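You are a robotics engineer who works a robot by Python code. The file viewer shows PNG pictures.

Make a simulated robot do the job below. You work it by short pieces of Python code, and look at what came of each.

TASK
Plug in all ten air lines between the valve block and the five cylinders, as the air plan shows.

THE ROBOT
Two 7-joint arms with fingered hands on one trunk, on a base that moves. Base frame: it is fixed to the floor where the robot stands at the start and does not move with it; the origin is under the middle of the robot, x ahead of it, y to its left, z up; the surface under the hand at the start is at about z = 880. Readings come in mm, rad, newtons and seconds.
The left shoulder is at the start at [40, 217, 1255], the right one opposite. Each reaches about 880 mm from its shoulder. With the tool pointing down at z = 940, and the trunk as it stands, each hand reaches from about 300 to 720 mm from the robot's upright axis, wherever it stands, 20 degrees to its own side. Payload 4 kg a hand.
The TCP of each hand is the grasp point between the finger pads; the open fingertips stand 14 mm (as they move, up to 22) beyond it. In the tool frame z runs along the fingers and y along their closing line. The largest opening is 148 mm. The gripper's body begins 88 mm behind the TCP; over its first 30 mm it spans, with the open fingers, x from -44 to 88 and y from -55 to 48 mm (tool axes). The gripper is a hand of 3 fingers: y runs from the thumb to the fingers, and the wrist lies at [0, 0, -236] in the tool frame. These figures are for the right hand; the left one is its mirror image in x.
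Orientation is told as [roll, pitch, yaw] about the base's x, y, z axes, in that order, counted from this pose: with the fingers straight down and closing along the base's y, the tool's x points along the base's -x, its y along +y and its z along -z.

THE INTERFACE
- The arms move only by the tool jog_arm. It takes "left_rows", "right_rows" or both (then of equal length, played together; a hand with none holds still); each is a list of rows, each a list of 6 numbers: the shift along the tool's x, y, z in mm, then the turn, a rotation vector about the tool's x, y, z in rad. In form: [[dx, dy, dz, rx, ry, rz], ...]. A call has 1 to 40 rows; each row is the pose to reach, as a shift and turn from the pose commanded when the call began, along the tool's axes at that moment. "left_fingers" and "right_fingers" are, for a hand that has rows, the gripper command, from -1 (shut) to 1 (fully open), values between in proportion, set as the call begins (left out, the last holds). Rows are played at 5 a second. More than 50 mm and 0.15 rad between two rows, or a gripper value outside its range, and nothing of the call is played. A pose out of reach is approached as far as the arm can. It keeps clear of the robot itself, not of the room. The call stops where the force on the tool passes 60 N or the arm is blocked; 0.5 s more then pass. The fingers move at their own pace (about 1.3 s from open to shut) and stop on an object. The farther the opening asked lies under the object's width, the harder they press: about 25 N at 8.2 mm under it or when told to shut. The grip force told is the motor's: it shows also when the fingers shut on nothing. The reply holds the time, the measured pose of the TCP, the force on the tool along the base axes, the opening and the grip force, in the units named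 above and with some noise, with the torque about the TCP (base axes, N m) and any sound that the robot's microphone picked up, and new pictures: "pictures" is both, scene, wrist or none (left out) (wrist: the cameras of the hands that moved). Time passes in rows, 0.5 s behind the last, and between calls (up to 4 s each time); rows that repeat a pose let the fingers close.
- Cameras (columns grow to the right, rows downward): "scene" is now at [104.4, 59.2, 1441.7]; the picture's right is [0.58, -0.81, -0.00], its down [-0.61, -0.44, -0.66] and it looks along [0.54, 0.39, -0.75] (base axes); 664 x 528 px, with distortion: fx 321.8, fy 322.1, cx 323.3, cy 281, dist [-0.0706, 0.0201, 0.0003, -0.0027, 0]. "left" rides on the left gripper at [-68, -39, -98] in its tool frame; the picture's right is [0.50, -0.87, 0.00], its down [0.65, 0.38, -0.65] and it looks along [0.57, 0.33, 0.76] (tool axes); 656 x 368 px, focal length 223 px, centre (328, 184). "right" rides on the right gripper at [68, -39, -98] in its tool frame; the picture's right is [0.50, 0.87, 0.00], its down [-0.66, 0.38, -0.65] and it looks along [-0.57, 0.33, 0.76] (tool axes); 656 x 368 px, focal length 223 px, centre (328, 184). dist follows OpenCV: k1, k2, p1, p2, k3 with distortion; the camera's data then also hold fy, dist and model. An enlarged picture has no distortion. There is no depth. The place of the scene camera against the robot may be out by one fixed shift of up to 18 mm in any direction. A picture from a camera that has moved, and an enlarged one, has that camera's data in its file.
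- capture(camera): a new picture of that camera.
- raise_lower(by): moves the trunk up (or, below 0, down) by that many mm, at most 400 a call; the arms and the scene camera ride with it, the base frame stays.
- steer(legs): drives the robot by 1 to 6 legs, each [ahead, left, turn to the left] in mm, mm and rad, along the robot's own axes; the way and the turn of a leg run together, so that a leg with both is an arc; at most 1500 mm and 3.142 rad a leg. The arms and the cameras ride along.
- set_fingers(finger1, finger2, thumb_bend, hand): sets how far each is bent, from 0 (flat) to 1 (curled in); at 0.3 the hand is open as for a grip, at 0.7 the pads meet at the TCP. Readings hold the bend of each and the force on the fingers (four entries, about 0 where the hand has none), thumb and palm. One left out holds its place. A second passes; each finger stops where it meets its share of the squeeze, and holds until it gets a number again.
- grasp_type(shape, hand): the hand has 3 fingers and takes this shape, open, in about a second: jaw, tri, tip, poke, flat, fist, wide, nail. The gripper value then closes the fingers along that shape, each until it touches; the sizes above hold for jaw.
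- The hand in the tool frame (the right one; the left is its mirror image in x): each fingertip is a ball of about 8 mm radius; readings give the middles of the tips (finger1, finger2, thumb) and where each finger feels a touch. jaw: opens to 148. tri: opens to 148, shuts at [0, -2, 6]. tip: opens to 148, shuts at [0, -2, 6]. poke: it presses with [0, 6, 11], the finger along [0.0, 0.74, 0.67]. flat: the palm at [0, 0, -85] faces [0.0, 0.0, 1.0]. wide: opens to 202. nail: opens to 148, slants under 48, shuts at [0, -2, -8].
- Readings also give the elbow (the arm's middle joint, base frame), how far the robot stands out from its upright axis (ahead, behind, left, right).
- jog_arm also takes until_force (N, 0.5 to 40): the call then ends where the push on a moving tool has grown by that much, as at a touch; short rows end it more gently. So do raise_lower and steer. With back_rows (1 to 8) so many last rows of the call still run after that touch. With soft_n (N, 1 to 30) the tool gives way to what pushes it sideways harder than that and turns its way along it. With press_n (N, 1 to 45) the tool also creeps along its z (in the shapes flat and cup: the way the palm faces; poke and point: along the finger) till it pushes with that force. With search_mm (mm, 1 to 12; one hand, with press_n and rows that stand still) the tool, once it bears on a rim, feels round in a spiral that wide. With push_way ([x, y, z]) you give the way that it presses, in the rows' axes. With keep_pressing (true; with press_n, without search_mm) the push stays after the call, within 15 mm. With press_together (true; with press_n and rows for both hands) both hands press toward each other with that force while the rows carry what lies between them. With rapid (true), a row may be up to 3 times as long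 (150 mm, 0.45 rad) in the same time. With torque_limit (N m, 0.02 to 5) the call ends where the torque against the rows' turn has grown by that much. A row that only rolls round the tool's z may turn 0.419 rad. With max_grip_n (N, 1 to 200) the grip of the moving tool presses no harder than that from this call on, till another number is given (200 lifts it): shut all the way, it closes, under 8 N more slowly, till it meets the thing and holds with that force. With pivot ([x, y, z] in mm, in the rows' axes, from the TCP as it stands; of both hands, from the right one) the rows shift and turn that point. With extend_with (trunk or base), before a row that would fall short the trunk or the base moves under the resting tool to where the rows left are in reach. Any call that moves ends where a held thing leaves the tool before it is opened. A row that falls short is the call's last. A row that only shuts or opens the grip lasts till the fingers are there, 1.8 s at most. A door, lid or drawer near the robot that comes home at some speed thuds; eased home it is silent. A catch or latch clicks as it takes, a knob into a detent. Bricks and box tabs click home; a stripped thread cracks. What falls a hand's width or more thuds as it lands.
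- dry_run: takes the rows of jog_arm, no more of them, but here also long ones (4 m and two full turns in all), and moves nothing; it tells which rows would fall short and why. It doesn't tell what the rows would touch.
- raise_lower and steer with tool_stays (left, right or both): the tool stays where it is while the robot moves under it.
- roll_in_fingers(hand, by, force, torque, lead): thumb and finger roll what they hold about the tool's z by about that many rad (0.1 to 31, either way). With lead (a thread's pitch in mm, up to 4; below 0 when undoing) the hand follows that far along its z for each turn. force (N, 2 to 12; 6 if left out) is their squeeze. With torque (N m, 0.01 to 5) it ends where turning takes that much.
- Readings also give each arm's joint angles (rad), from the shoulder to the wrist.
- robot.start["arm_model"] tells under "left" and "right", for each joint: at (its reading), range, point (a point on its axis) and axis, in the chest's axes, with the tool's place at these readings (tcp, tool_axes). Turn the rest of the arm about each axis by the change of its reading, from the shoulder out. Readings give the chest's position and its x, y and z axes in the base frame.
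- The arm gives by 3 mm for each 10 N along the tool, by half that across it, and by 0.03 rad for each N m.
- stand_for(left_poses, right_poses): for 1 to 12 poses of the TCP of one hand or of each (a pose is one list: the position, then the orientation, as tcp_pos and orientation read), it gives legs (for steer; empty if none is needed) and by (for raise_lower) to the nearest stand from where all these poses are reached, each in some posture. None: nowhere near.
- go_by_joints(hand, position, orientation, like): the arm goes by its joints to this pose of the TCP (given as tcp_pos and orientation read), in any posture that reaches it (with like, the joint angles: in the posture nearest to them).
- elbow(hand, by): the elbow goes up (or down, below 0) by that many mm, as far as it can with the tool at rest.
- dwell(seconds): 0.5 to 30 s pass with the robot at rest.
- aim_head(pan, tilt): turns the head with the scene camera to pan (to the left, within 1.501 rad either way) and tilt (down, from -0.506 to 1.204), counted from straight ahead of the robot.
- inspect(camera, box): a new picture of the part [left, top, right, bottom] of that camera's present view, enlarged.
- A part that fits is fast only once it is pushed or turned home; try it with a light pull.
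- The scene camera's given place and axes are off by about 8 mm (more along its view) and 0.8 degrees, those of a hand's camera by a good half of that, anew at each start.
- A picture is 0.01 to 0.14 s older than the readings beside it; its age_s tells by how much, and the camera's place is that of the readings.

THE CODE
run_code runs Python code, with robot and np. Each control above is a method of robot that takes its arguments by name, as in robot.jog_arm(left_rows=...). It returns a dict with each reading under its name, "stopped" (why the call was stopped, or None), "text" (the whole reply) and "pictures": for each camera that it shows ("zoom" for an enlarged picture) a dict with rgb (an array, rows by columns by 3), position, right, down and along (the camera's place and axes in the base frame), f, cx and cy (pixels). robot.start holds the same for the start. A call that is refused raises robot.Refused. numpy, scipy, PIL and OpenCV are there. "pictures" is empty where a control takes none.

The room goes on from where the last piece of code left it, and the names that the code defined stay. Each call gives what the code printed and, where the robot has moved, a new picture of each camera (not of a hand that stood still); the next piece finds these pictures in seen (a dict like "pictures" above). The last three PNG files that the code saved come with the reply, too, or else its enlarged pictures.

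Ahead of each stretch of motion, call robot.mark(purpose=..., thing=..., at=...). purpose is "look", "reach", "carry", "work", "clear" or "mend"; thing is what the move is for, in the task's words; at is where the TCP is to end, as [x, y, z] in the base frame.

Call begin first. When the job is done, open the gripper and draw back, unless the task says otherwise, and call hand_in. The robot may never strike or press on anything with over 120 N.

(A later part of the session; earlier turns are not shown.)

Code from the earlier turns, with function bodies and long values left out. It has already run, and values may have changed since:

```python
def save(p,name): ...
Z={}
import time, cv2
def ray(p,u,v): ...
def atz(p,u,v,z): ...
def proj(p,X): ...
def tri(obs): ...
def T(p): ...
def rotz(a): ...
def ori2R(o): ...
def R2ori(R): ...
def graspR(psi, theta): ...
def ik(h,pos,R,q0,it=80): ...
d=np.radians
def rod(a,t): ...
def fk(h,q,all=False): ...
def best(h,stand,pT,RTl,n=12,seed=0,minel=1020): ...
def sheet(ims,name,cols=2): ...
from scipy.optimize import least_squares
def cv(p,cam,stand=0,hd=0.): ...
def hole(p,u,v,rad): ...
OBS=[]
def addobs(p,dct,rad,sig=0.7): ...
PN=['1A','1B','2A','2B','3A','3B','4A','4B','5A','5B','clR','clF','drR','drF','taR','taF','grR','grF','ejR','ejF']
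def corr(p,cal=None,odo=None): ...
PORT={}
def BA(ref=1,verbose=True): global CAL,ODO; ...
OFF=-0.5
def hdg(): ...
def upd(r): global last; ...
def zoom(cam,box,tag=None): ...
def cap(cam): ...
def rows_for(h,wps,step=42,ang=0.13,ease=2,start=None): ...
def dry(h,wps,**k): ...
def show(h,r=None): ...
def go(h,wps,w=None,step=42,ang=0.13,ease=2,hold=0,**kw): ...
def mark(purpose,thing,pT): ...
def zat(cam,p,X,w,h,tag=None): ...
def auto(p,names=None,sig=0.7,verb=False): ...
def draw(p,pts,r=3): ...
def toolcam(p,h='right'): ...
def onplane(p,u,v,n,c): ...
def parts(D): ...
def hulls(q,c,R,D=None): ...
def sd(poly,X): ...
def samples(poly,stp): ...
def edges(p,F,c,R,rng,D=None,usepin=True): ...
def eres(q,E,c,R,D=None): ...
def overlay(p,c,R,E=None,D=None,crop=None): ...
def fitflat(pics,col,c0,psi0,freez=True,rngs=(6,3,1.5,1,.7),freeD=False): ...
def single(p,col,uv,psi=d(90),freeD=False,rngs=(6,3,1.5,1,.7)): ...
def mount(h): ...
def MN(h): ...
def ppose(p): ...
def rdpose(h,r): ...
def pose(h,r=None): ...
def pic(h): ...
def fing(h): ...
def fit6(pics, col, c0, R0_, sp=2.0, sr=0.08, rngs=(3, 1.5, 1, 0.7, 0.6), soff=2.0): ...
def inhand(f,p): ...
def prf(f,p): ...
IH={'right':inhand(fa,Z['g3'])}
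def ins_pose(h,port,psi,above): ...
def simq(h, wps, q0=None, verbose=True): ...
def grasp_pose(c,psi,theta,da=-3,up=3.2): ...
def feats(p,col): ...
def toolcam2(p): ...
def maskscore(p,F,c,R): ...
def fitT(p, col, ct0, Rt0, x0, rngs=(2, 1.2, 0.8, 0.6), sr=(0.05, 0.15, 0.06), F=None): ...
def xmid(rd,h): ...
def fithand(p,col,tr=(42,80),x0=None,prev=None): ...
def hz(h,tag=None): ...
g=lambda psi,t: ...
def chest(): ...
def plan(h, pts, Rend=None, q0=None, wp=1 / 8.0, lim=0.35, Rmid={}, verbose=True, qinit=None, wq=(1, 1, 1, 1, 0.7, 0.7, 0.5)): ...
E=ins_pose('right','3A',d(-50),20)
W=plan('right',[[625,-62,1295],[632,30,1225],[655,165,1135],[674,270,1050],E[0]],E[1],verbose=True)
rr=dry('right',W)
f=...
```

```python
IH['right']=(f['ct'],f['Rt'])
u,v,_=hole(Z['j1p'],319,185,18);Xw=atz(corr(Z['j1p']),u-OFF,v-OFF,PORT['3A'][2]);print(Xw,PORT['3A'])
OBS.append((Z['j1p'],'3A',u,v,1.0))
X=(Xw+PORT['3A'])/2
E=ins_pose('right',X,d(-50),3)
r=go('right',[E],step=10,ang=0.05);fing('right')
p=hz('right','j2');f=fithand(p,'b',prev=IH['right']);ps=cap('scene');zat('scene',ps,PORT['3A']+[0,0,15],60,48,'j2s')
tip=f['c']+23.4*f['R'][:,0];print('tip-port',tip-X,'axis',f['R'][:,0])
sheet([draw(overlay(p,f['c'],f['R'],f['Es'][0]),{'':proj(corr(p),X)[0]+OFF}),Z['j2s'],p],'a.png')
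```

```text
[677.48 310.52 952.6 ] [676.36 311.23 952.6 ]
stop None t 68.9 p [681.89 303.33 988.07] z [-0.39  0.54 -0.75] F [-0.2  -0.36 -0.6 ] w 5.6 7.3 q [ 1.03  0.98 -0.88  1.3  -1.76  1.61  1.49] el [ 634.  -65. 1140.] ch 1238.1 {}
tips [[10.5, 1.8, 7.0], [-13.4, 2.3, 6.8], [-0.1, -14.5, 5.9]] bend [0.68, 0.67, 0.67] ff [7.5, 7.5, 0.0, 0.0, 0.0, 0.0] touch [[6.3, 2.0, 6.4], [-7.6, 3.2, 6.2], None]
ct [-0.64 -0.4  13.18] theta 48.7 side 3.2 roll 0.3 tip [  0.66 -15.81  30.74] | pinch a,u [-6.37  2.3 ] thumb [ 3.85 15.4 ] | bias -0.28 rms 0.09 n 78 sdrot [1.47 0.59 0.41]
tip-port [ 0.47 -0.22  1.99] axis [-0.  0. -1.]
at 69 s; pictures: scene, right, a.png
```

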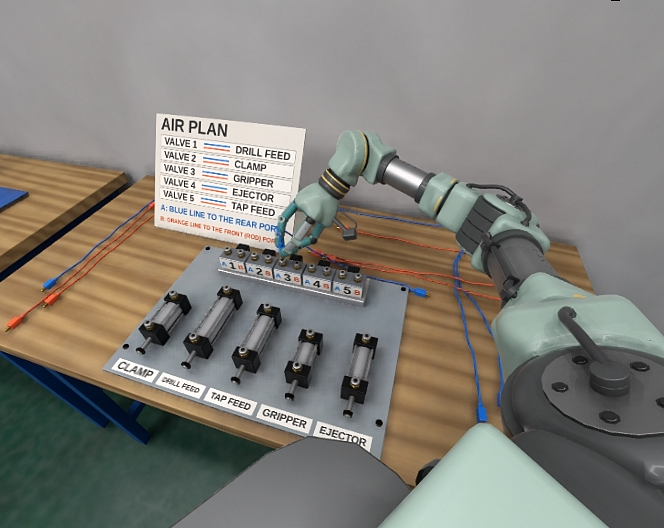

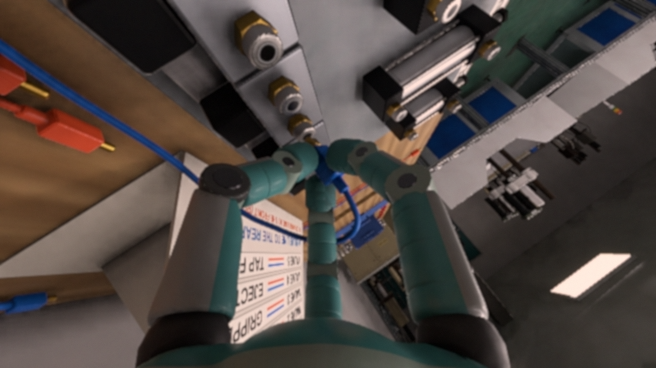

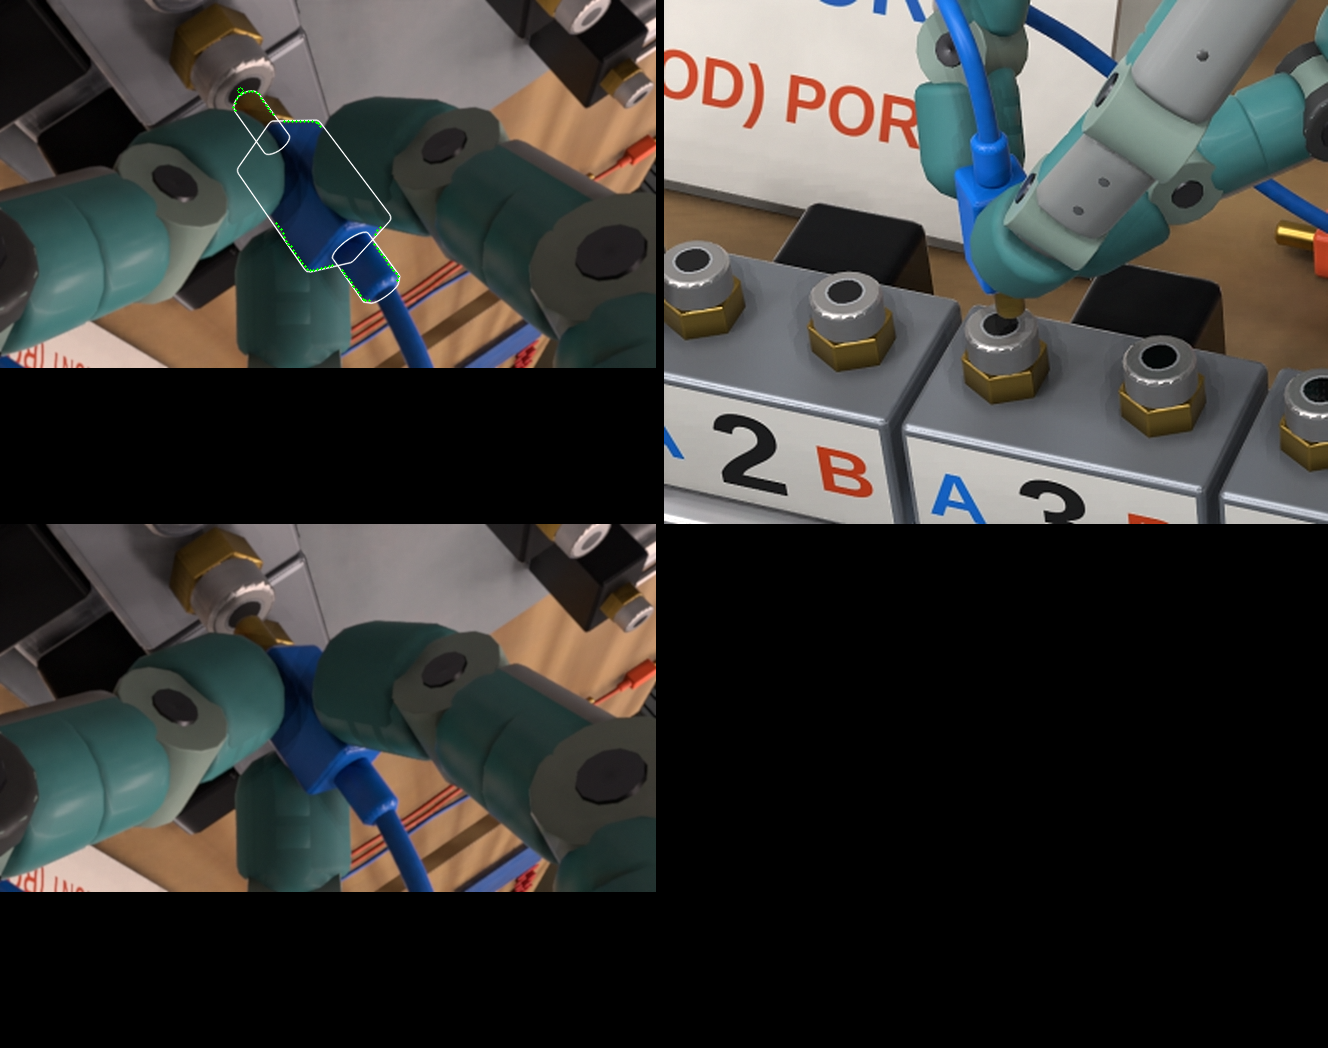

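```python
def crop(p,u,v,w=60,k=5,ov=None):
    im=np.asarray(p['rgb'] if ov is None else ov,dtype=np.uint8);u,v=int(u),int(v);im=np.pad(im,((w,w),(w,w),(0,0)))[v:v+2*w,u:u+2*w]
    im=cv2.resize(im,None,fx=k,fy=k,interpolation=cv2.INTER_CUBIC);im=(255*(im/255.)**0.75).astype(np.uint8)
    for t in range(-w,w,10):
        cv2.putText(im,str(u+t),((t+w)*k,10),0,0.33,(0,255,255),1);cv2.putText(im,str(v+t),(0,(t+w)*k+4),0,0.33,(0,255,255),1)
        for t2 in range(-w,w,10): cv2.circle(im,((t+w)*k+k//2,(t2+w)*k+k//2),1,(0,255,255),-1)
    return im
sheet([crop(Z['j2'],250,100),crop(Z['j2s'],340,310)],'a.png')
print(proj(corr(Z['j2s']),[tip,PORT['3A']])+OFF,proj(corr(Z['j2']),[tip,PORT['3A']])+OFF)
```

```text
[[339.91 313.46]
 [336.32 323.59]] [[243.56  98.33]
 [243.37  89.08]]
at 69 s; pictures: a.png
```

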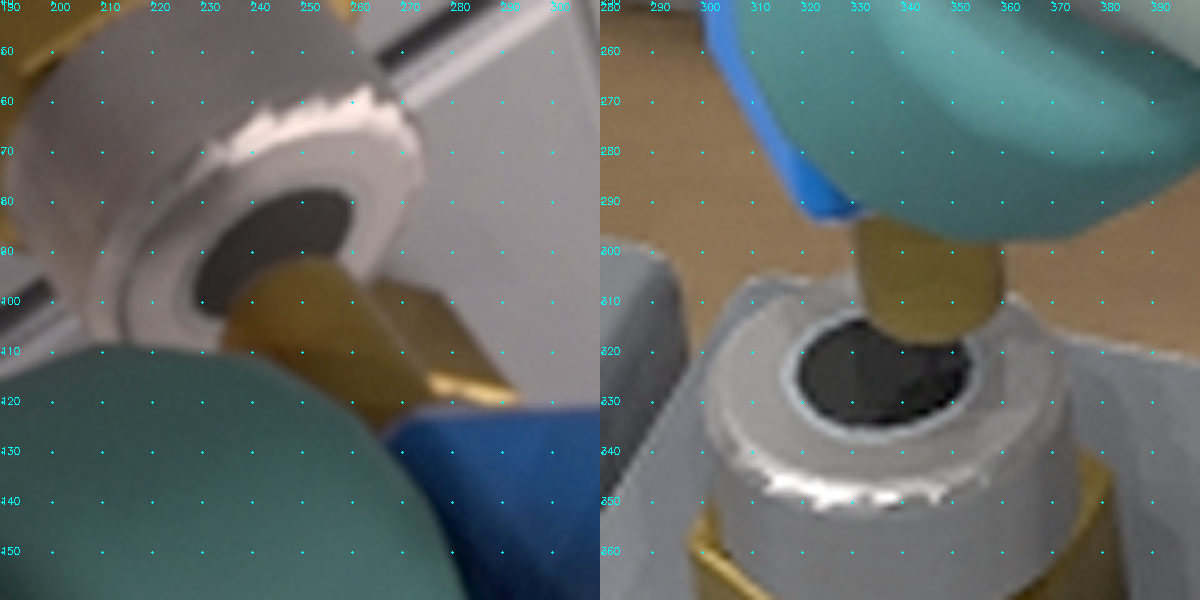

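```python
tp=tri([(corr(Z['j2']),244.5,99),(corr(Z['j2s']),346,311.5)]);ho=tri([(corr(Z['j2']),244.5,91),(corr(Z['j2s']),337,324.5)]);print(tp,ho,tip)
dl=ho[0]-tp[0];print(dl)
P,R=pose('right');mark('work','blue air line into valve 3 A',P+[dl[0],dl[1],dl[2]-11.4])
sh=np.r_[dl[:2],0]
r=go('right',[(P+sh+[0,0,-0.5],R),(P+sh+[0,0,dl[2]-15],R)],step=2,ease=0,until_force=7);fing('right');print(r['text'].splitlines()[-2:])
p=hz('right','j3');f=fithand(p,'b',prev=IH['right'],x0=0);ps=cap('scene');zat('scene',ps,PORT['3A']+[0,0,15],60,48,'j3s')
tip=f['c']+23.4*f['R'][:,0];print('tip-port',tip-ho[0],'axis',f['R'][:,0])
sheet([p,Z['j3s']],'a.png')
```

```text
(array([677.46, 309.38, 955.45]), [0.0, 0.0]) (array([676.33, 311.23, 952.74]), [0.2, 0.2]) [677.39 310.65 954.58]
[-1.13  1.85 -2.71]
stop stopped in row 10 (right hand): the force on the tool changed by as much as was asked; the commanded pose now lies on the row's line, as far along as the tool got t 71.5 p [681.56 304.3  978.06] z [-0.39  0.54 -0.75] F [-0.16  0.97  2.2 ] w 6.5 8.0 q [ 1.01  0.97 -0.87  1.29 -1.76  1.58  1.49] el [ 631.  -66. 1135.] ch 1238.1 {}
tips [[12.0, 3.8, 7.3], [-12.1, 4.4, 7.3], [-0.1, -14.5, 5.9]] bend [0.67, 0.67, 0.67] ff [7.7, 8.0, 0.1, 0.1, 0.1, 0.0] touch [[5.4, 2.8, 6.8], [-7.2, 3.6, 7.2], None]
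['head pan, tilt: [-0.658, 0.799]', "stopped in row 10 (right hand): the force on the tool changed by as much as was asked; the commanded pose now lies on the row's line, as far along as the tool got"]
ct [-0.01  0.69 12.26] theta 47.2 side 3.2 roll 0.8 tip [  1.28 -15.17  29.42] | pinch a,u [-5.95  0.87] thumb [ 5.63 15.47] | bias -0.33 rms 0.11 n 72 sdrot [1.74 1.04 0.66]
tip-port [ 0.44 -0.31 -6.78] axis [ 0.01 -0.02 -1.  ]
at 71 s; pictures: scene, right, a.png
```

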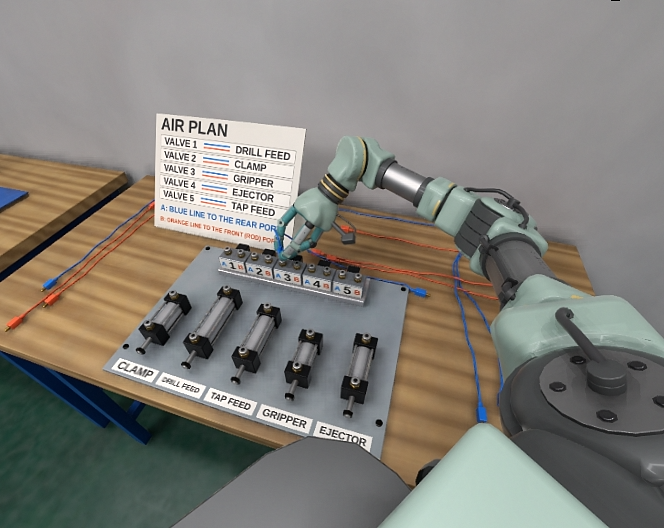

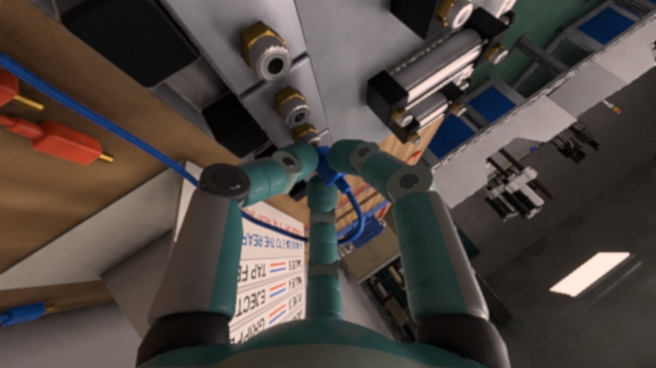

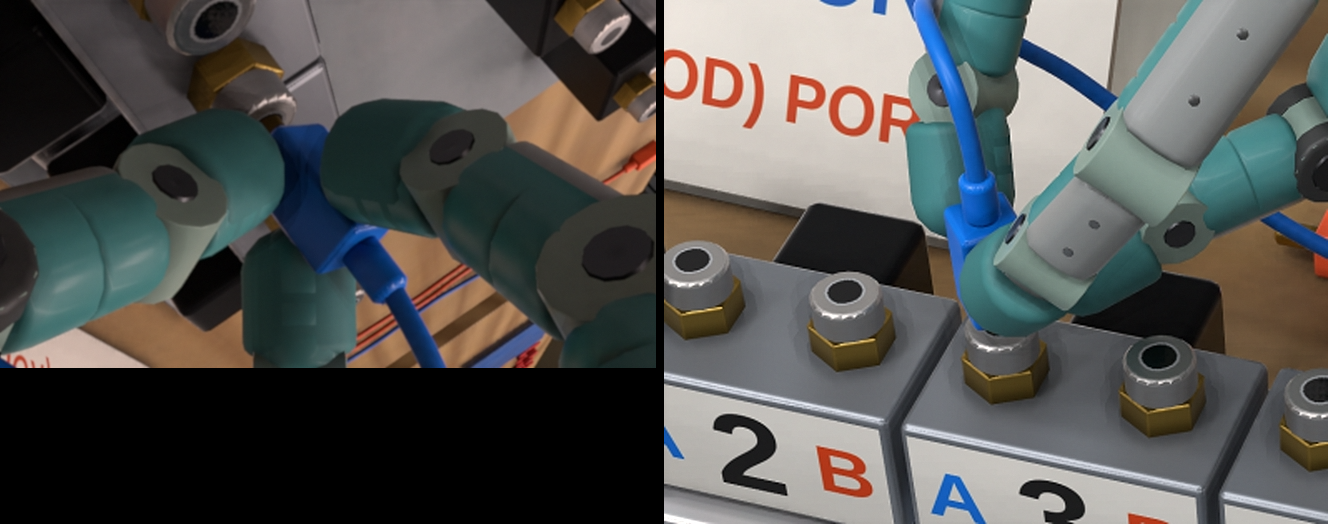

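```python
P,R=pose('right');hv=rotz(d(-50))[:,0]
r=go('right',[(P+hv*1.5+[0,0,-11],R)],step=1.5,ease=0,until_force=14);fing('right');print([l for l in r['text'].splitlines() if not l.startswith(('left','right','chest','trunk','robot','stands','head'))])
p=hz('right','j4');f=fithand(p,'b',prev=(f['ct'],f['Rt']),x0=0,tr=(32,70));ps=cap('scene');zat('scene',ps,PORT['3A']+[0,0,15],60,48,'j4s')
tip=f['c']+23.4*f['R'][:,0];print('tip-port',tip-ho[0],'axis',f['R'][:,0])
sheet([p,Z['j4s']],'a.png')
```

```text
stop None t 73.6 p [682.78 303.41 972.33] z [-0.39  0.54 -0.75] F [ 0.43 -1.14 12.3 ] w 8.1 9.3 q [ 1.    0.97 -0.88  1.28 -1.76  1.58  1.47] el [ 629.  -66. 1133.] ch 1238.0 {}
tips [[10.3, 5.2, 6.9], [-12.6, 4.7, 7.7], [-0.1, -14.5, 5.9]] bend [0.67, 0.66, 0.67] ff [9.2, 9.3, 0.1, 0.0, 0.0, 0.1] touch [[6.2, 4.9, 6.4], [-7.1, 5.8, 7.4], None]
['clock: 73.6']
ct [-0.01  3.57  9.81] theta 48.6 side 2.3 roll -0.9 tip [  0.92 -11.88  27.35] | pinch a,u [-2.83  0.64] thumb [ 9.   16.15] | bias -0.36 rms 0.09 n 72 sdrot [2.01 1.3  0.78]
tip-port [ 1.14 -0.29 -8.79] axis [ 0.01  0.01 -1.  ]
at 74 s; pictures: scene, right, a.png
```

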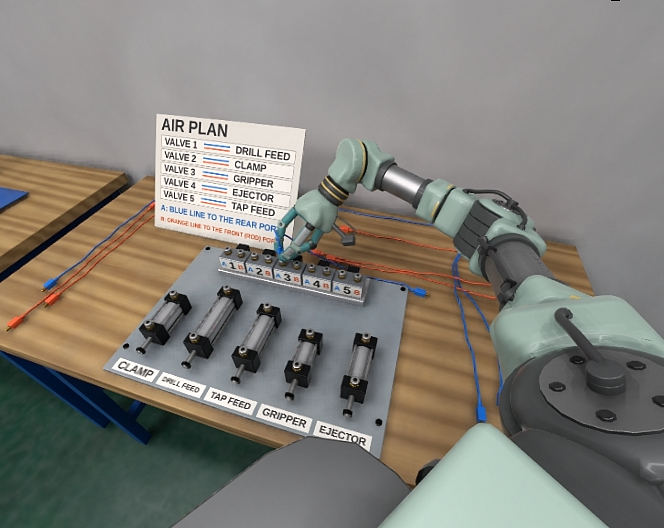

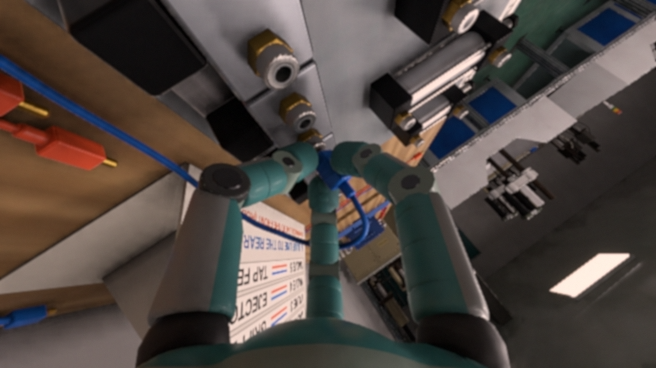

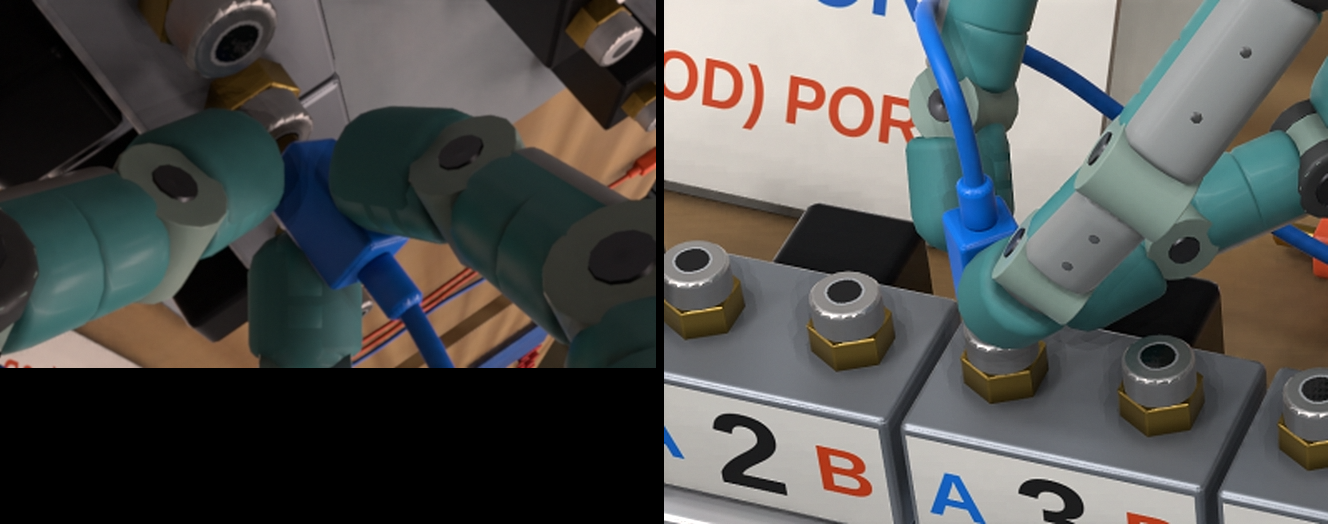

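```python
def extra(r): print([l for l in r['text'].splitlines() if not l.startswith(('left_','right_','chest','trunk','robot','stands','head','right joints','left joints','clock'))])
r=upd(robot.jog_arm(right_rows=[[0,0,0,0,0,0]]*2,right_fingers=-1));show('right');fing('right');extra(r)
p=hz('right','j5');f=fithand(p,'b',prev=(f['ct'],f['Rt']),x0=0,tr=(32,70));ps=cap('scene');zat('scene',ps,PORT['3A']+[0,0,15],60,48,'j5s')
tip=f['c']+23.4*f['R'][:,0];print('tip-port',tip-ho[0],'axis',f['R'][:,0])
sheet([p,Z['j5s']],'a.png')
```

```text
stop None t 74.8 p [683.21 302.55 968.57] z [-0.39  0.53 -0.75] F [ 1.65 -0.43  4.2 ] w 4.9 25.0 q [ 1.    0.97 -0.88  1.28 -1.76  1.58  1.48] el [ 631.  -66. 1129.] ch 1237.0 {}
tips [[10.9, 4.1, 5.6], [-12.1, 4.2, 6.5], [0.3, -4.2, 3.3]] bend [0.68, 0.68, 0.69] ff [21.9, 22.3, 0.0, 0.1, 18.7, 0.0] touch [[6.3, 4.2, 5.8], [-7.3, 3.3, 7.0], [0.2, -1.8, 7.0]]
[]
ct [-0.    5.65  6.91] theta 41.3 side 9.5 roll 0.2 tip [  3.86 -11.69  22.15] | pinch a,u [0.45 1.63] thumb [4.99 9.21] | bias -0.22 rms 0.11 n 50 sdrot [2.08 1.28 0.97]
tip-port [ 1.25 -5.86 -8.72] axis [-0.   -0.17 -0.99]
at 75 s; pictures: scene, right, a.png
```

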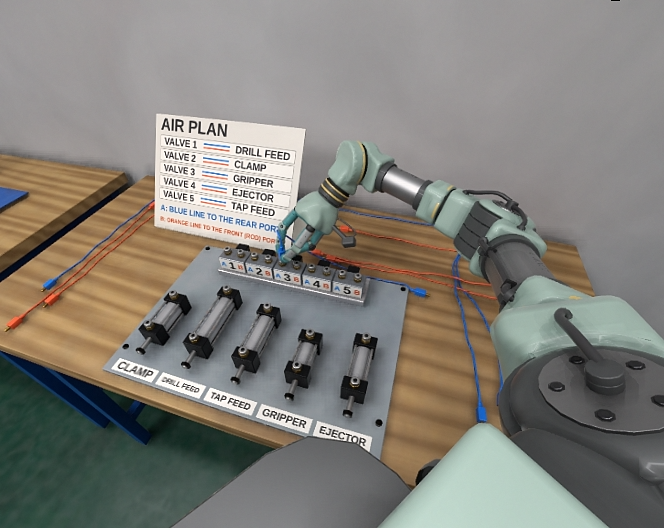

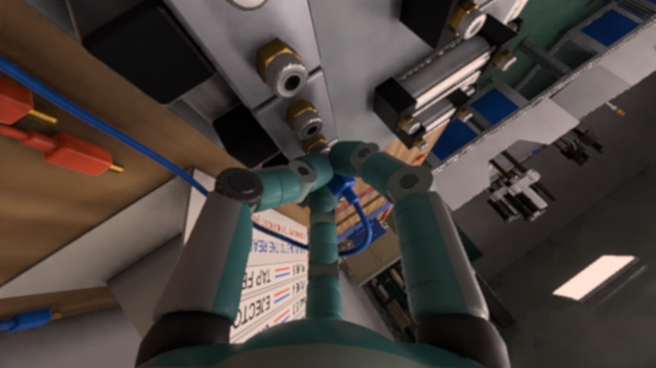

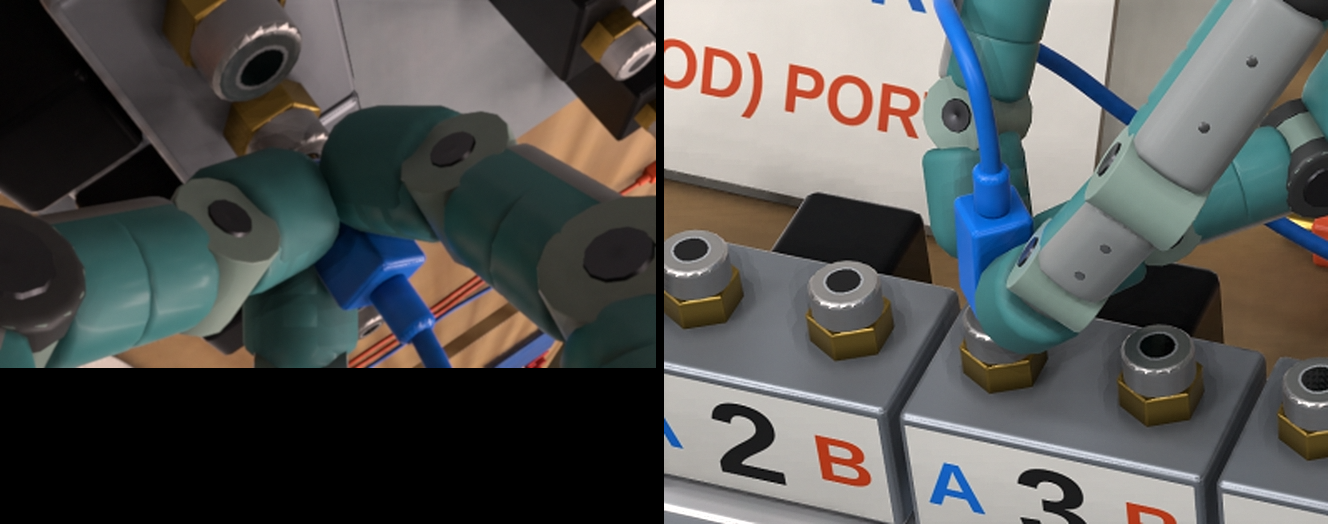

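```python
P,R=pose('right')
r=go('right',[(P-hv*2.5+[0,0,-1.5],R),(P-hv*2.5+[0,0,-13],R)],step=1.5,ease=0,until_force=24);fing('right');extra(r)
p=hz('right','j6');ps=cap('scene');zat('scene',ps,PORT['3A']+[0,0,15],60,48,'j6s')
Rv=np.stack([[0,0,-1.],np.cross(hv,[0,0,-1.]),hv],1)
f6=fit6([p,Z['j6s']],'b',PORT['3A']+[0,0,14],Rv,sp=3,sr=.15,soff=.3);print(f6['c']+23.4*f6['R'][:,0]-PORT['3A'],f6['R'][:,0],f6['rms'],f6['n'])
sheet([overlay(p,f6['c'],f6['R'],f6['Es'][0]),overlay(Z['j6s'],f6['cs'][1],f6['R'],f6['Es'][1])],'a.png')
```

```text
stop None t 77.2 p [684.17 301.32 962.87] z [-0.39  0.54 -0.75] F [ 3.22 -5.9  16.7 ] w 5.2 25.1 q [ 0.99  0.96 -0.88  1.26 -1.75  1.56  1.46] el [ 628.  -62. 1129.] ch 1237.6 {'heard': 'snap'}
tips [[11.2, 4.9, 6.2], [-12.1, 4.2, 6.5], [-0.1, -2.7, 1.8]] bend [0.68, 0.68, 0.7] ff [25.9, 23.5, 0.0, 0.0, 21.4, 0.1] touch [[6.6, 5.1, 6.2], [-7.5, 3.6, 6.3], [-0.1, -1.2, 7.8]]
['heard: snap']
[  1.29   0.45 -13.14] [-0.02 -0.04 -1.  ] 0.14034500297727504 [56, 17]
at 77 s; pictures: scene, right, a.png
```

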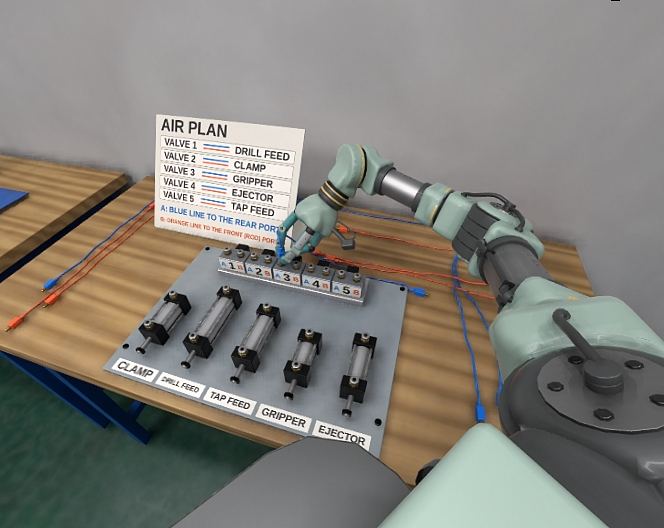

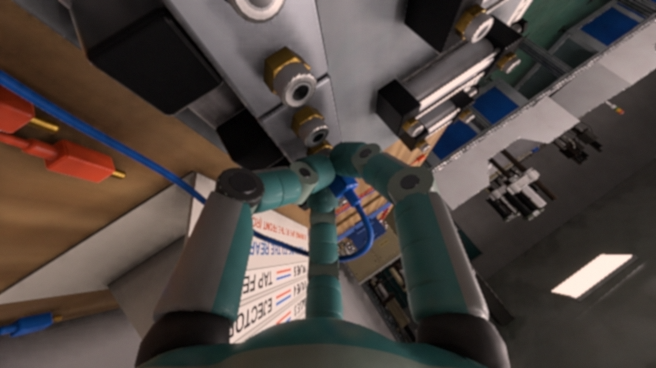

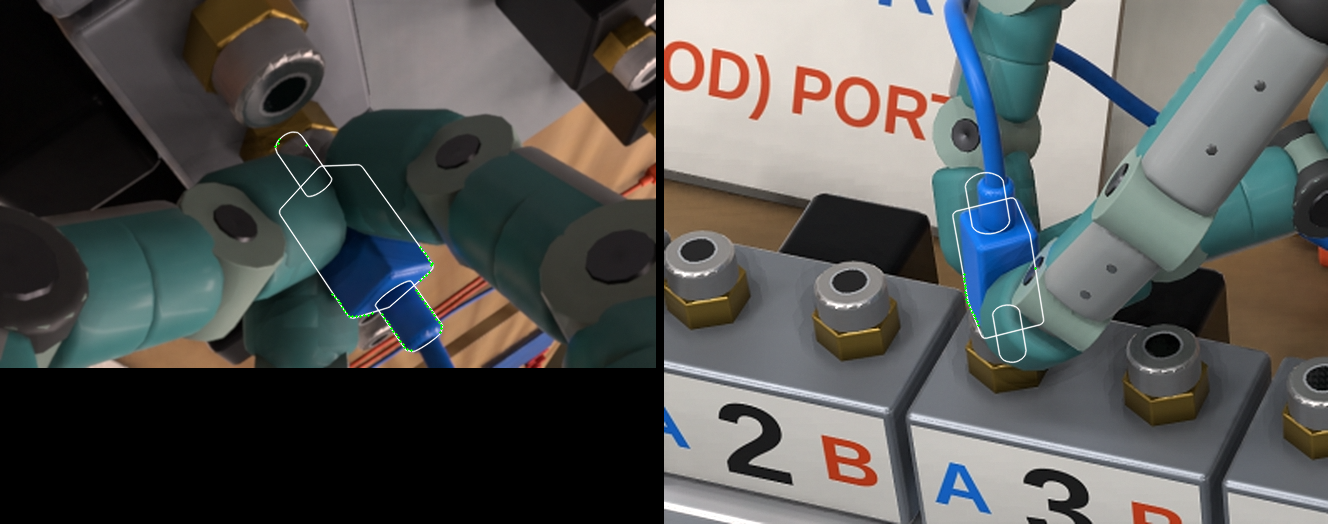

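```python
P,R=pose('right')
r=go('right',[(P+hv*2.5+[0,0,9],R)],step=2.5,ease=0);fing('right');extra(r)
ps=cap('scene');zat('scene',ps,PORT['3A']+[0,0,15],60,48,'j7s')
```

```text
stop None t 78.1 p [683.86 301.35 963.1 ] z [-0.39  0.53 -0.75] F [ 2.34 -1.75  5.5 ] w 5.1 24.5 q [ 0.99  0.96 -0.88  1.28 -1.76  1.57  1.47] el [ 628.  -65. 1129.] ch 1237.3 {}
tips [[10.8, 5.0, 6.4], [-11.8, 3.5, 8.0], [-0.1, -2.7, 1.8]] bend [0.68, 0.68, 0.7] ff [23.2, 22.2, 0.1, 0.0, 19.5, 0.1] touch [[6.4, 4.8, 6.0], [-7.2, 3.2, 7.1], [-1.2, -2.1, 8.6]]
[]
at 78 s; pictures: scene, 190_zoom.png
```

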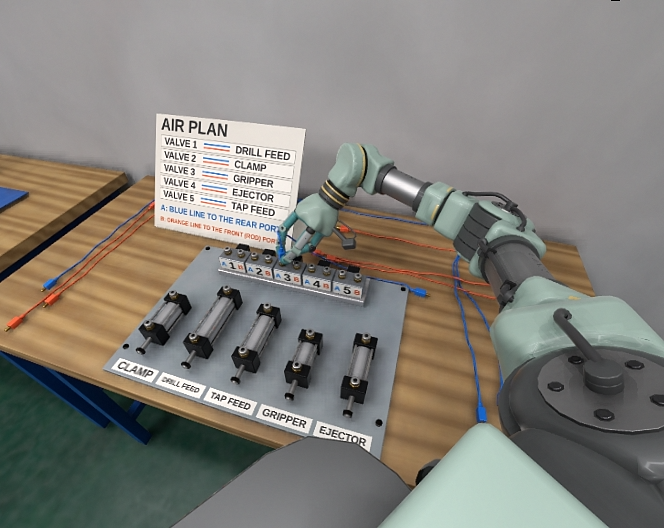

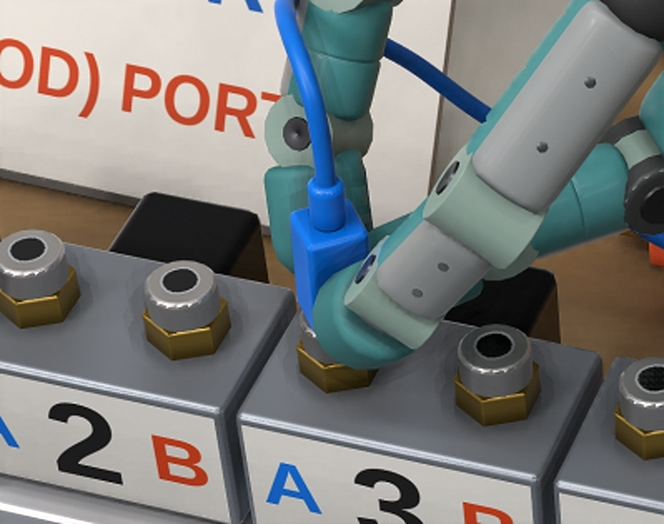

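```python
P,R=pose('right')
r=go('right',[(P+hv*1.5+[0,0,12],R)],step=2.5,ease=0,until_force=11);fing('right');extra(r)
ps=cap('scene');zat('scene',ps,PORT['3A']+[0,0,15],60,48,'j8s')
```

```text
stop None t 80.5 p [683.37 301.77 974.99] z [-0.39  0.53 -0.75] F [ 0.52 -1.58  1.2 ] w 4.7 25.3 q [ 1.01  0.97 -0.89  1.28 -1.76  1.59  1.48] el [ 634.  -64. 1135.] ch 1237.3 {'heard': 'pop'}
tips [[10.9, 2.8, 6.1], [-12.0, 2.7, 6.5], [-0.1, -2.7, 1.8]] bend [0.69, 0.68, 0.7] ff [21.9, 22.2, 0.0, 0.0, 20.7, 0.1] touch [[6.5, 2.8, 6.4], [-6.6, 2.5, 7.3], [-0.4, -1.2, 7.3]]
['heard: pop']
at 80 s; pictures: scene, right, 195_zoom.png
```

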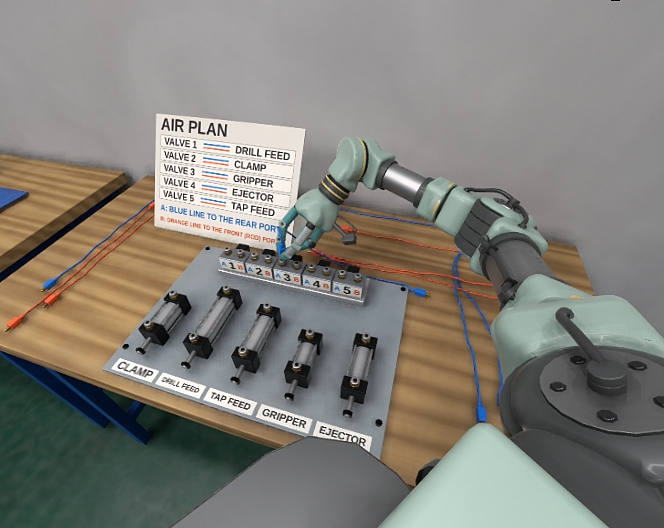

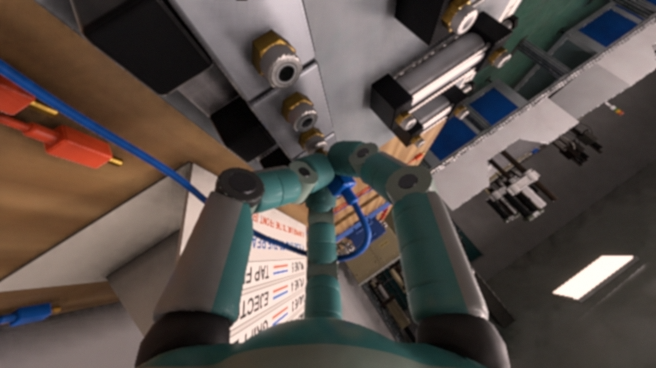

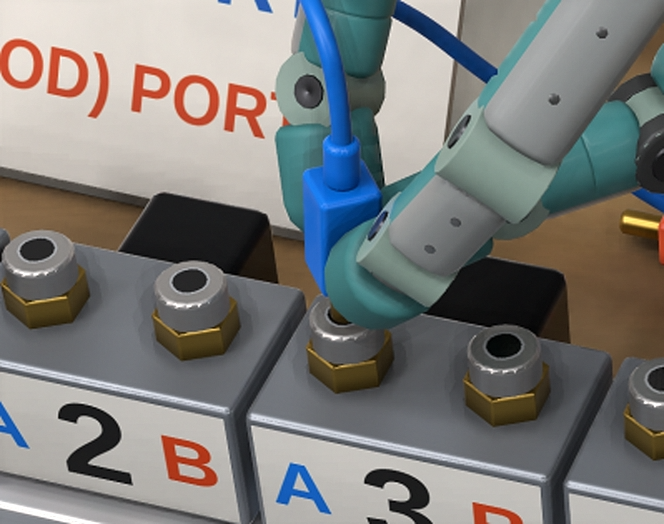

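```python
p=hz('right','j9');f=fithand(p,'b',x0=0,tr=(32,70));tip=f['c']+23.4*f['R'][:,0];print('tip-port',tip-ho[0],'axis',f['R'][:,0])
P,R=pose('right');mark('mend','blue air line into valve 3 A',P+[0,0,-11])
r=go('right',[(P-hv*.5+[0,0,-20],R)],step=2,ease=0,until_force=18);fing('right');extra(r)
ps=cap('scene');zat('scene',ps,PORT['3A']+[0,0,15],60,48,'j9s')
```

```text
ct [-0.01  6.33  5.36] theta 56.1 side 0.8 roll 2.0 tip [ 0.31 -6.72 24.79] | pinch a,u [2.76 2.43] thumb [2.07 9.47] | bias -0.40 rms 0.08 n 58 sdrot [1.59 0.54 0.43]
tip-port [ 0.53 -0.24 -0.82] axis [-0.05  0.12 -0.99]
stop stopped in row 11 (right hand): the force on the tool changed by as much as was asked; the commanded pose now lies on the row's line, as far along as the tool got t 83.4 p [684.75 301.51 963.43] z [-0.4   0.54 -0.75] F [-0.37 -3.    2.6 ] w 4.7 24.9 q [ 0.99  0.96 -0.88  1.26 -1.75  1.57  1.45] el [ 629.  -68. 1128.] ch 1237.2 {'heard': 'snap'}
tips [[10.1, 4.5, 6.7], [-12.0, 2.7, 6.5], [0.2, -2.1, 1.2]] bend [0.68, 0.68, 0.71] ff [24.2, 22.5, 0.0, 0.0, 21.5, 0.0] touch [[5.8, 4.0, 6.1], [-6.4, 2.7, 4.9], [-0.7, -0.4, 8.0]]
['heard: snap', "stopped in row 11 (right hand): the force on the tool changed by as much as was asked; the commanded pose now lies on the row's line, as far along as the tool got"]
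at 83 s; pictures: scene, right, 197_zoom.png, 201_zoom.png
```

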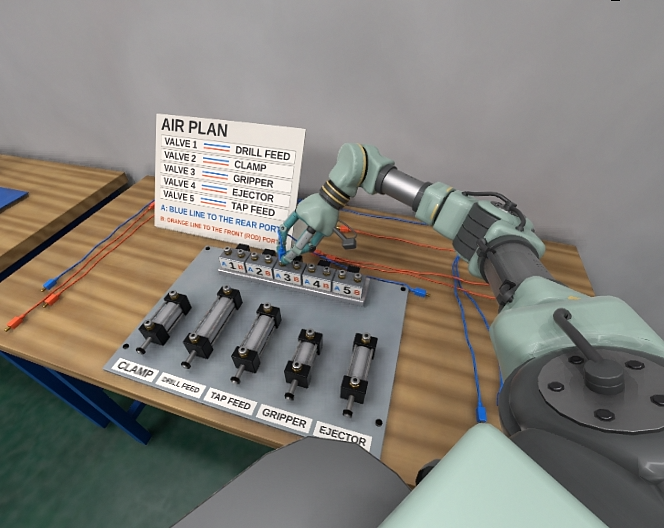

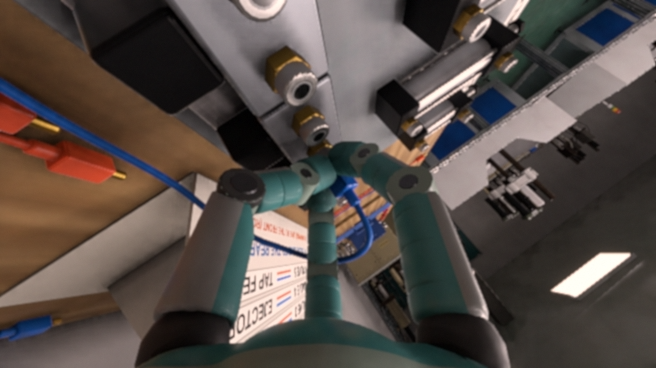

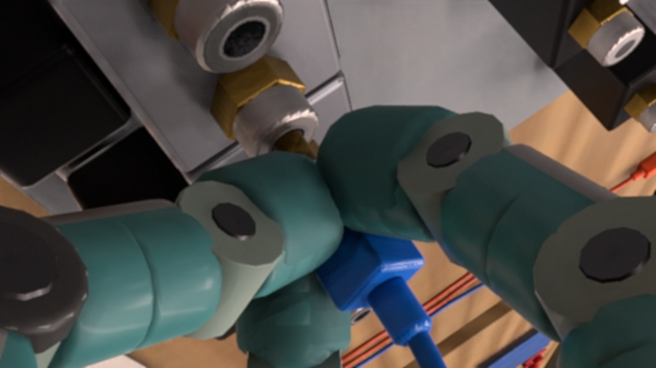

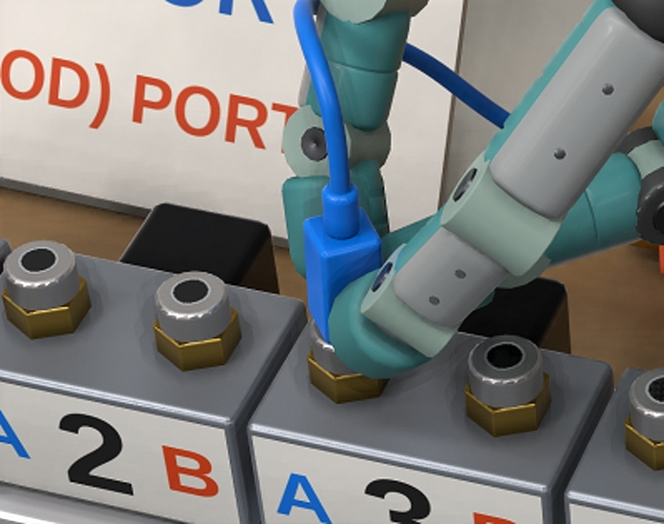

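```python
zoom('scene',[365,255,465,335],'n1')
def findflat(p,col,uv,tipuv,z=886.4):
    q=corr(p);c=atz(q,*uv,z);t=atz(q,*tipuv,z);psi=np.arctan2(*(t-c)[[1,0]])
    f=fitflat([p],col,c,psi,freez=False,rngs=(4,2,1.2,.8));print('plug',f['c'],'psi %.1f rms %.2f'%(np.degrees(f['psi']),f['rms']),f['n']);return f
```

```text
at 83 s; pictures: 203_zoom.png
```

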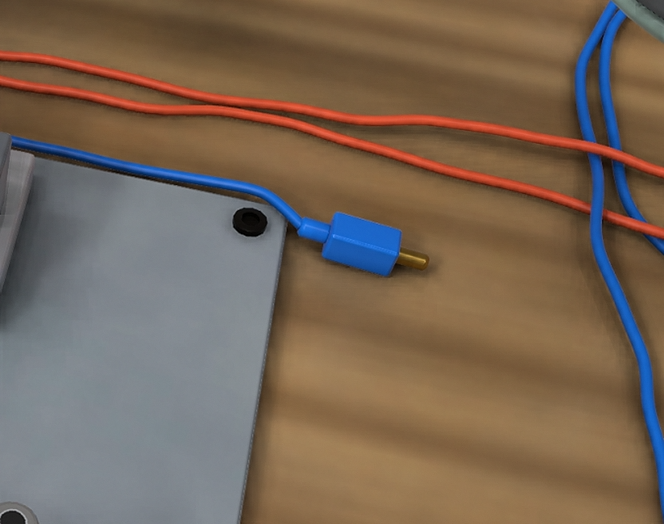

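```python
fb=findflat(Z['n1'],'b',(362,243),(428,262))
def grasp(c,psi,theta,da=-4,zs=880):
    R=graspR(psi,theta);a=rotz(psi)[:,0]
    P=np.array(c)+da*a-R@np.array([0,7.5,6.0]);P[2]=zs+9.4-(R@np.array([0,10.5,6.0]))[2]
    return P,R
def hover(G,up=18,back=8):
    a=G[1][:,2]*[1,1,0];a/=np.linalg.norm(a);return G[0]+[0,0,up]-back*a,G[1]
G=grasp(fb['c'],fb['psi'],d(44));P,R=pose('right')
W=[(P+hv*8+[0,0,14],R),(P+hv*40+[0,0,60],R),([735,130,1030],g(-75,5)),hover(G)]
dry('right',W+[G]);print(simq('right',W,verbose=False))
```

```text
plug [723.82   2.52 886.4 ] psi -97.9 rms 0.30 [165]
18 every row is in reach
right fingertips at the last pose, as now bent (base frame): [[689.0, 186.0, 895.0], [711.0, 186.0, 896.0], [699.0, 186.0, 903.0]]
[ 1.38  1.02 -1.77  1.34 -2.74  2.56  1.95]
at 83 s; pictures: scene
```

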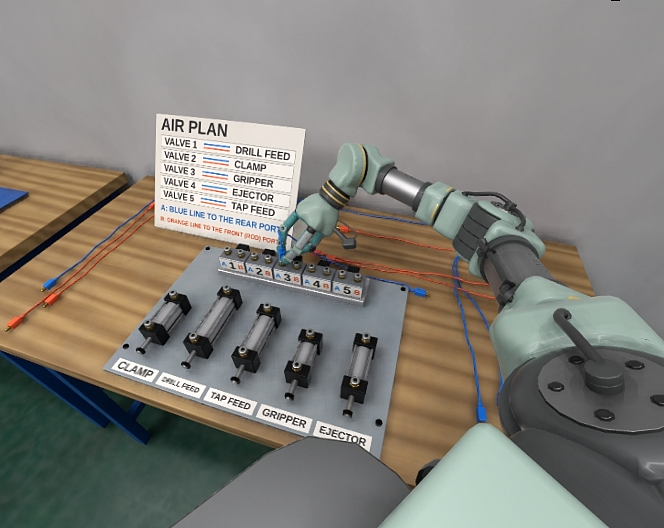

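```python
mark('clear','blue air line at valve 3 A',W[1][0])
rows=[[0,0,0,0,0,0]]+rows_for('right',W[:2],step=22,ease=2)
r=upd(robot.jog_arm(right_rows=rows,right_fingers=-1+2*22/148));show('right');fing('right');extra(r)
ps=cap('scene');zat('scene',ps,PORT['3A']+[0,0,25],90,72,'j10s');zat('right',pic('right'),PORT['3A']+[0,0,15],200,112,'j10')
```

```text
stop None t 87.5 p [ 708.09  273.11 1023.69] z [-0.39  0.53 -0.75] F [-0.46  0.22  0.8 ] w 22.3 0.0 q [ 1.11  1.04 -0.9   1.25 -1.74  1.72  1.4 ] el [ 638.  -82. 1166.] ch 1238.6 {}
tips [[15.6, 9.5, 6.4], [-17.1, 10.1, 5.0], [0.1, -18.9, 5.5]] bend [0.64, 0.64, 0.64] ff [0.0, 0.0, 0.0, 0.0, 0.0, 0.0] touch None
[]
at 88 s; pictures: scene, right, 209_zoom.png, 210_zoom.png
```

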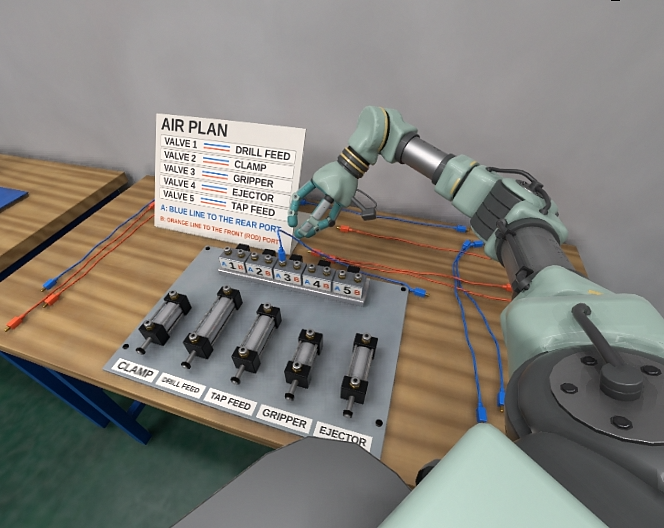

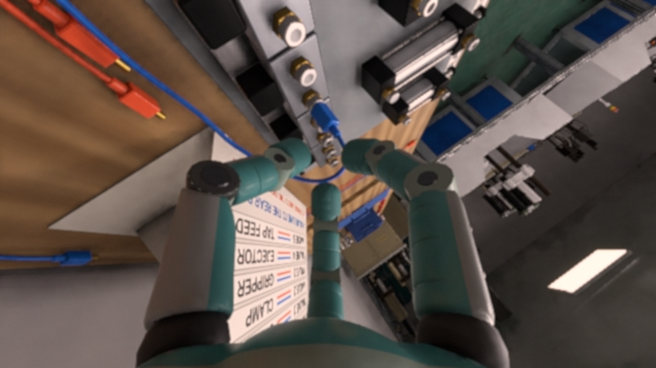

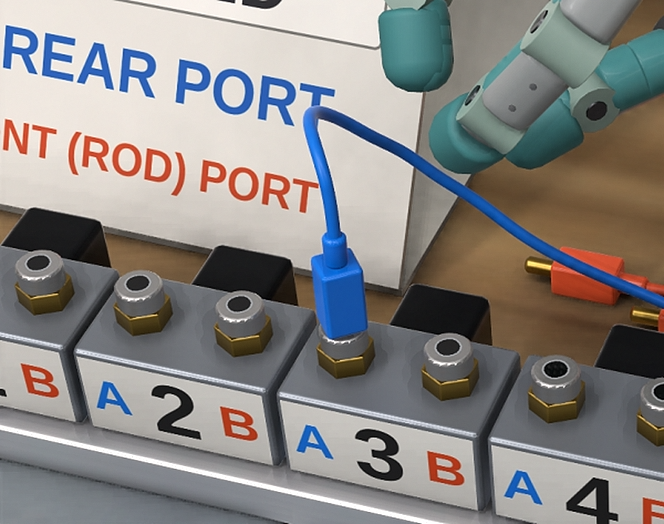

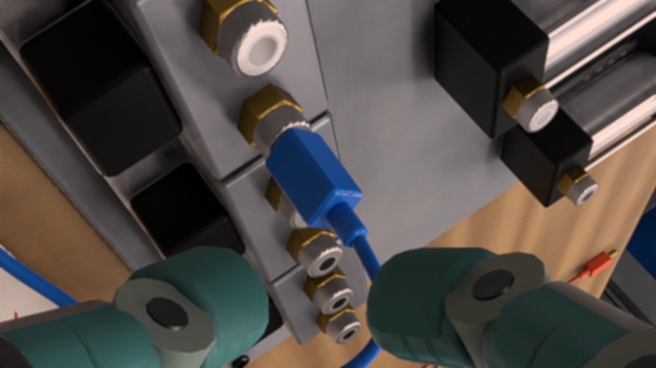

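```python
def seat(p,port,col):
    F=feats(p,col);q=corr(p);X=PORT[port];best_=None
    def mk(x):
        u=rotz(x[3])[:,0];a=np.array([0,0,-1.]);return X+[x[0],x[1],12+x[2]],np.stack([a,np.cross(u,a),u],1)
    x=max([np.array([0,0,dz,d(y)]) for y in range(0,90,10) for dz in(0,2,4)],key=lambda x:maskscore(p,F,*mk(x)))
    for rng in(2,1.2,.8):
        E=edges(p,F,*mk(x),rng,None,False)
        res=lambda x:np.r_[(eres(q,E,*mk(x))+0.2)/0.3,x[:2]/0.25]
        stp=np.array([.03,.03,.03,.003]);x=least_squares(res,x,loss='soft_l1',jac=lambda x:np.stack([(res(x+e)-res(x-e))/(2*e.sum()) for e in np.diag(stp)],1),max_nfev=15).x
    print(port,'gap %.1f'%x[2],'xy',x[:2],'n',len(E));return overlay(p,*mk(x),E)
a_=seat(Z['j10s'],'3A','b');b_=seat(Z['j10'],'3A','b')
mark('reach','blue air line, its second plug',G[0])
r=go('right',W[2:],w=28);fing('right')
p=zoom('right',[275,105,405,215],'q1');f=fitflat([p],'b',fb['c'],fb['psi'],freez=False,rngs=(4,2,1.2,.8));print(f['c'],np.degrees(f['psi']),f['rms'],f['n'])
sheet([a_,b_,overlay(p,f['c'],f['R'],f['Es'][0])],'a.png')
```

```text
3A gap 1.0 xy [ 0.11 -0.33] n 100
3A gap -0.0 xy [0.74 0.04] n 36
stop None t 91.2 p [726.33   9.21 920.  ] z [-0.09 -0.69 -0.71] F [ 0.48 -0.13 -0.1 ] w 27.8 0.1 q [ 1.49  1.02 -1.97  1.35 -2.53  2.38  2.1 ] el [ 646.  -61. 1213.] ch 1242.5 {}
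tips [[19.1, 10.7, 6.3], [-18.5, 10.9, 5.9], [0.0, -22.3, 6.3]] bend [0.63, 0.62, 0.62] ff [0.1, 0.0, 0.1, 0.1, 0.1, 0.1] touch None
[724.68   2.31 886.39] -95.46087362964995 0.2109667120342855 [81]
at 91 s; pictures: scene, right, a.png
```

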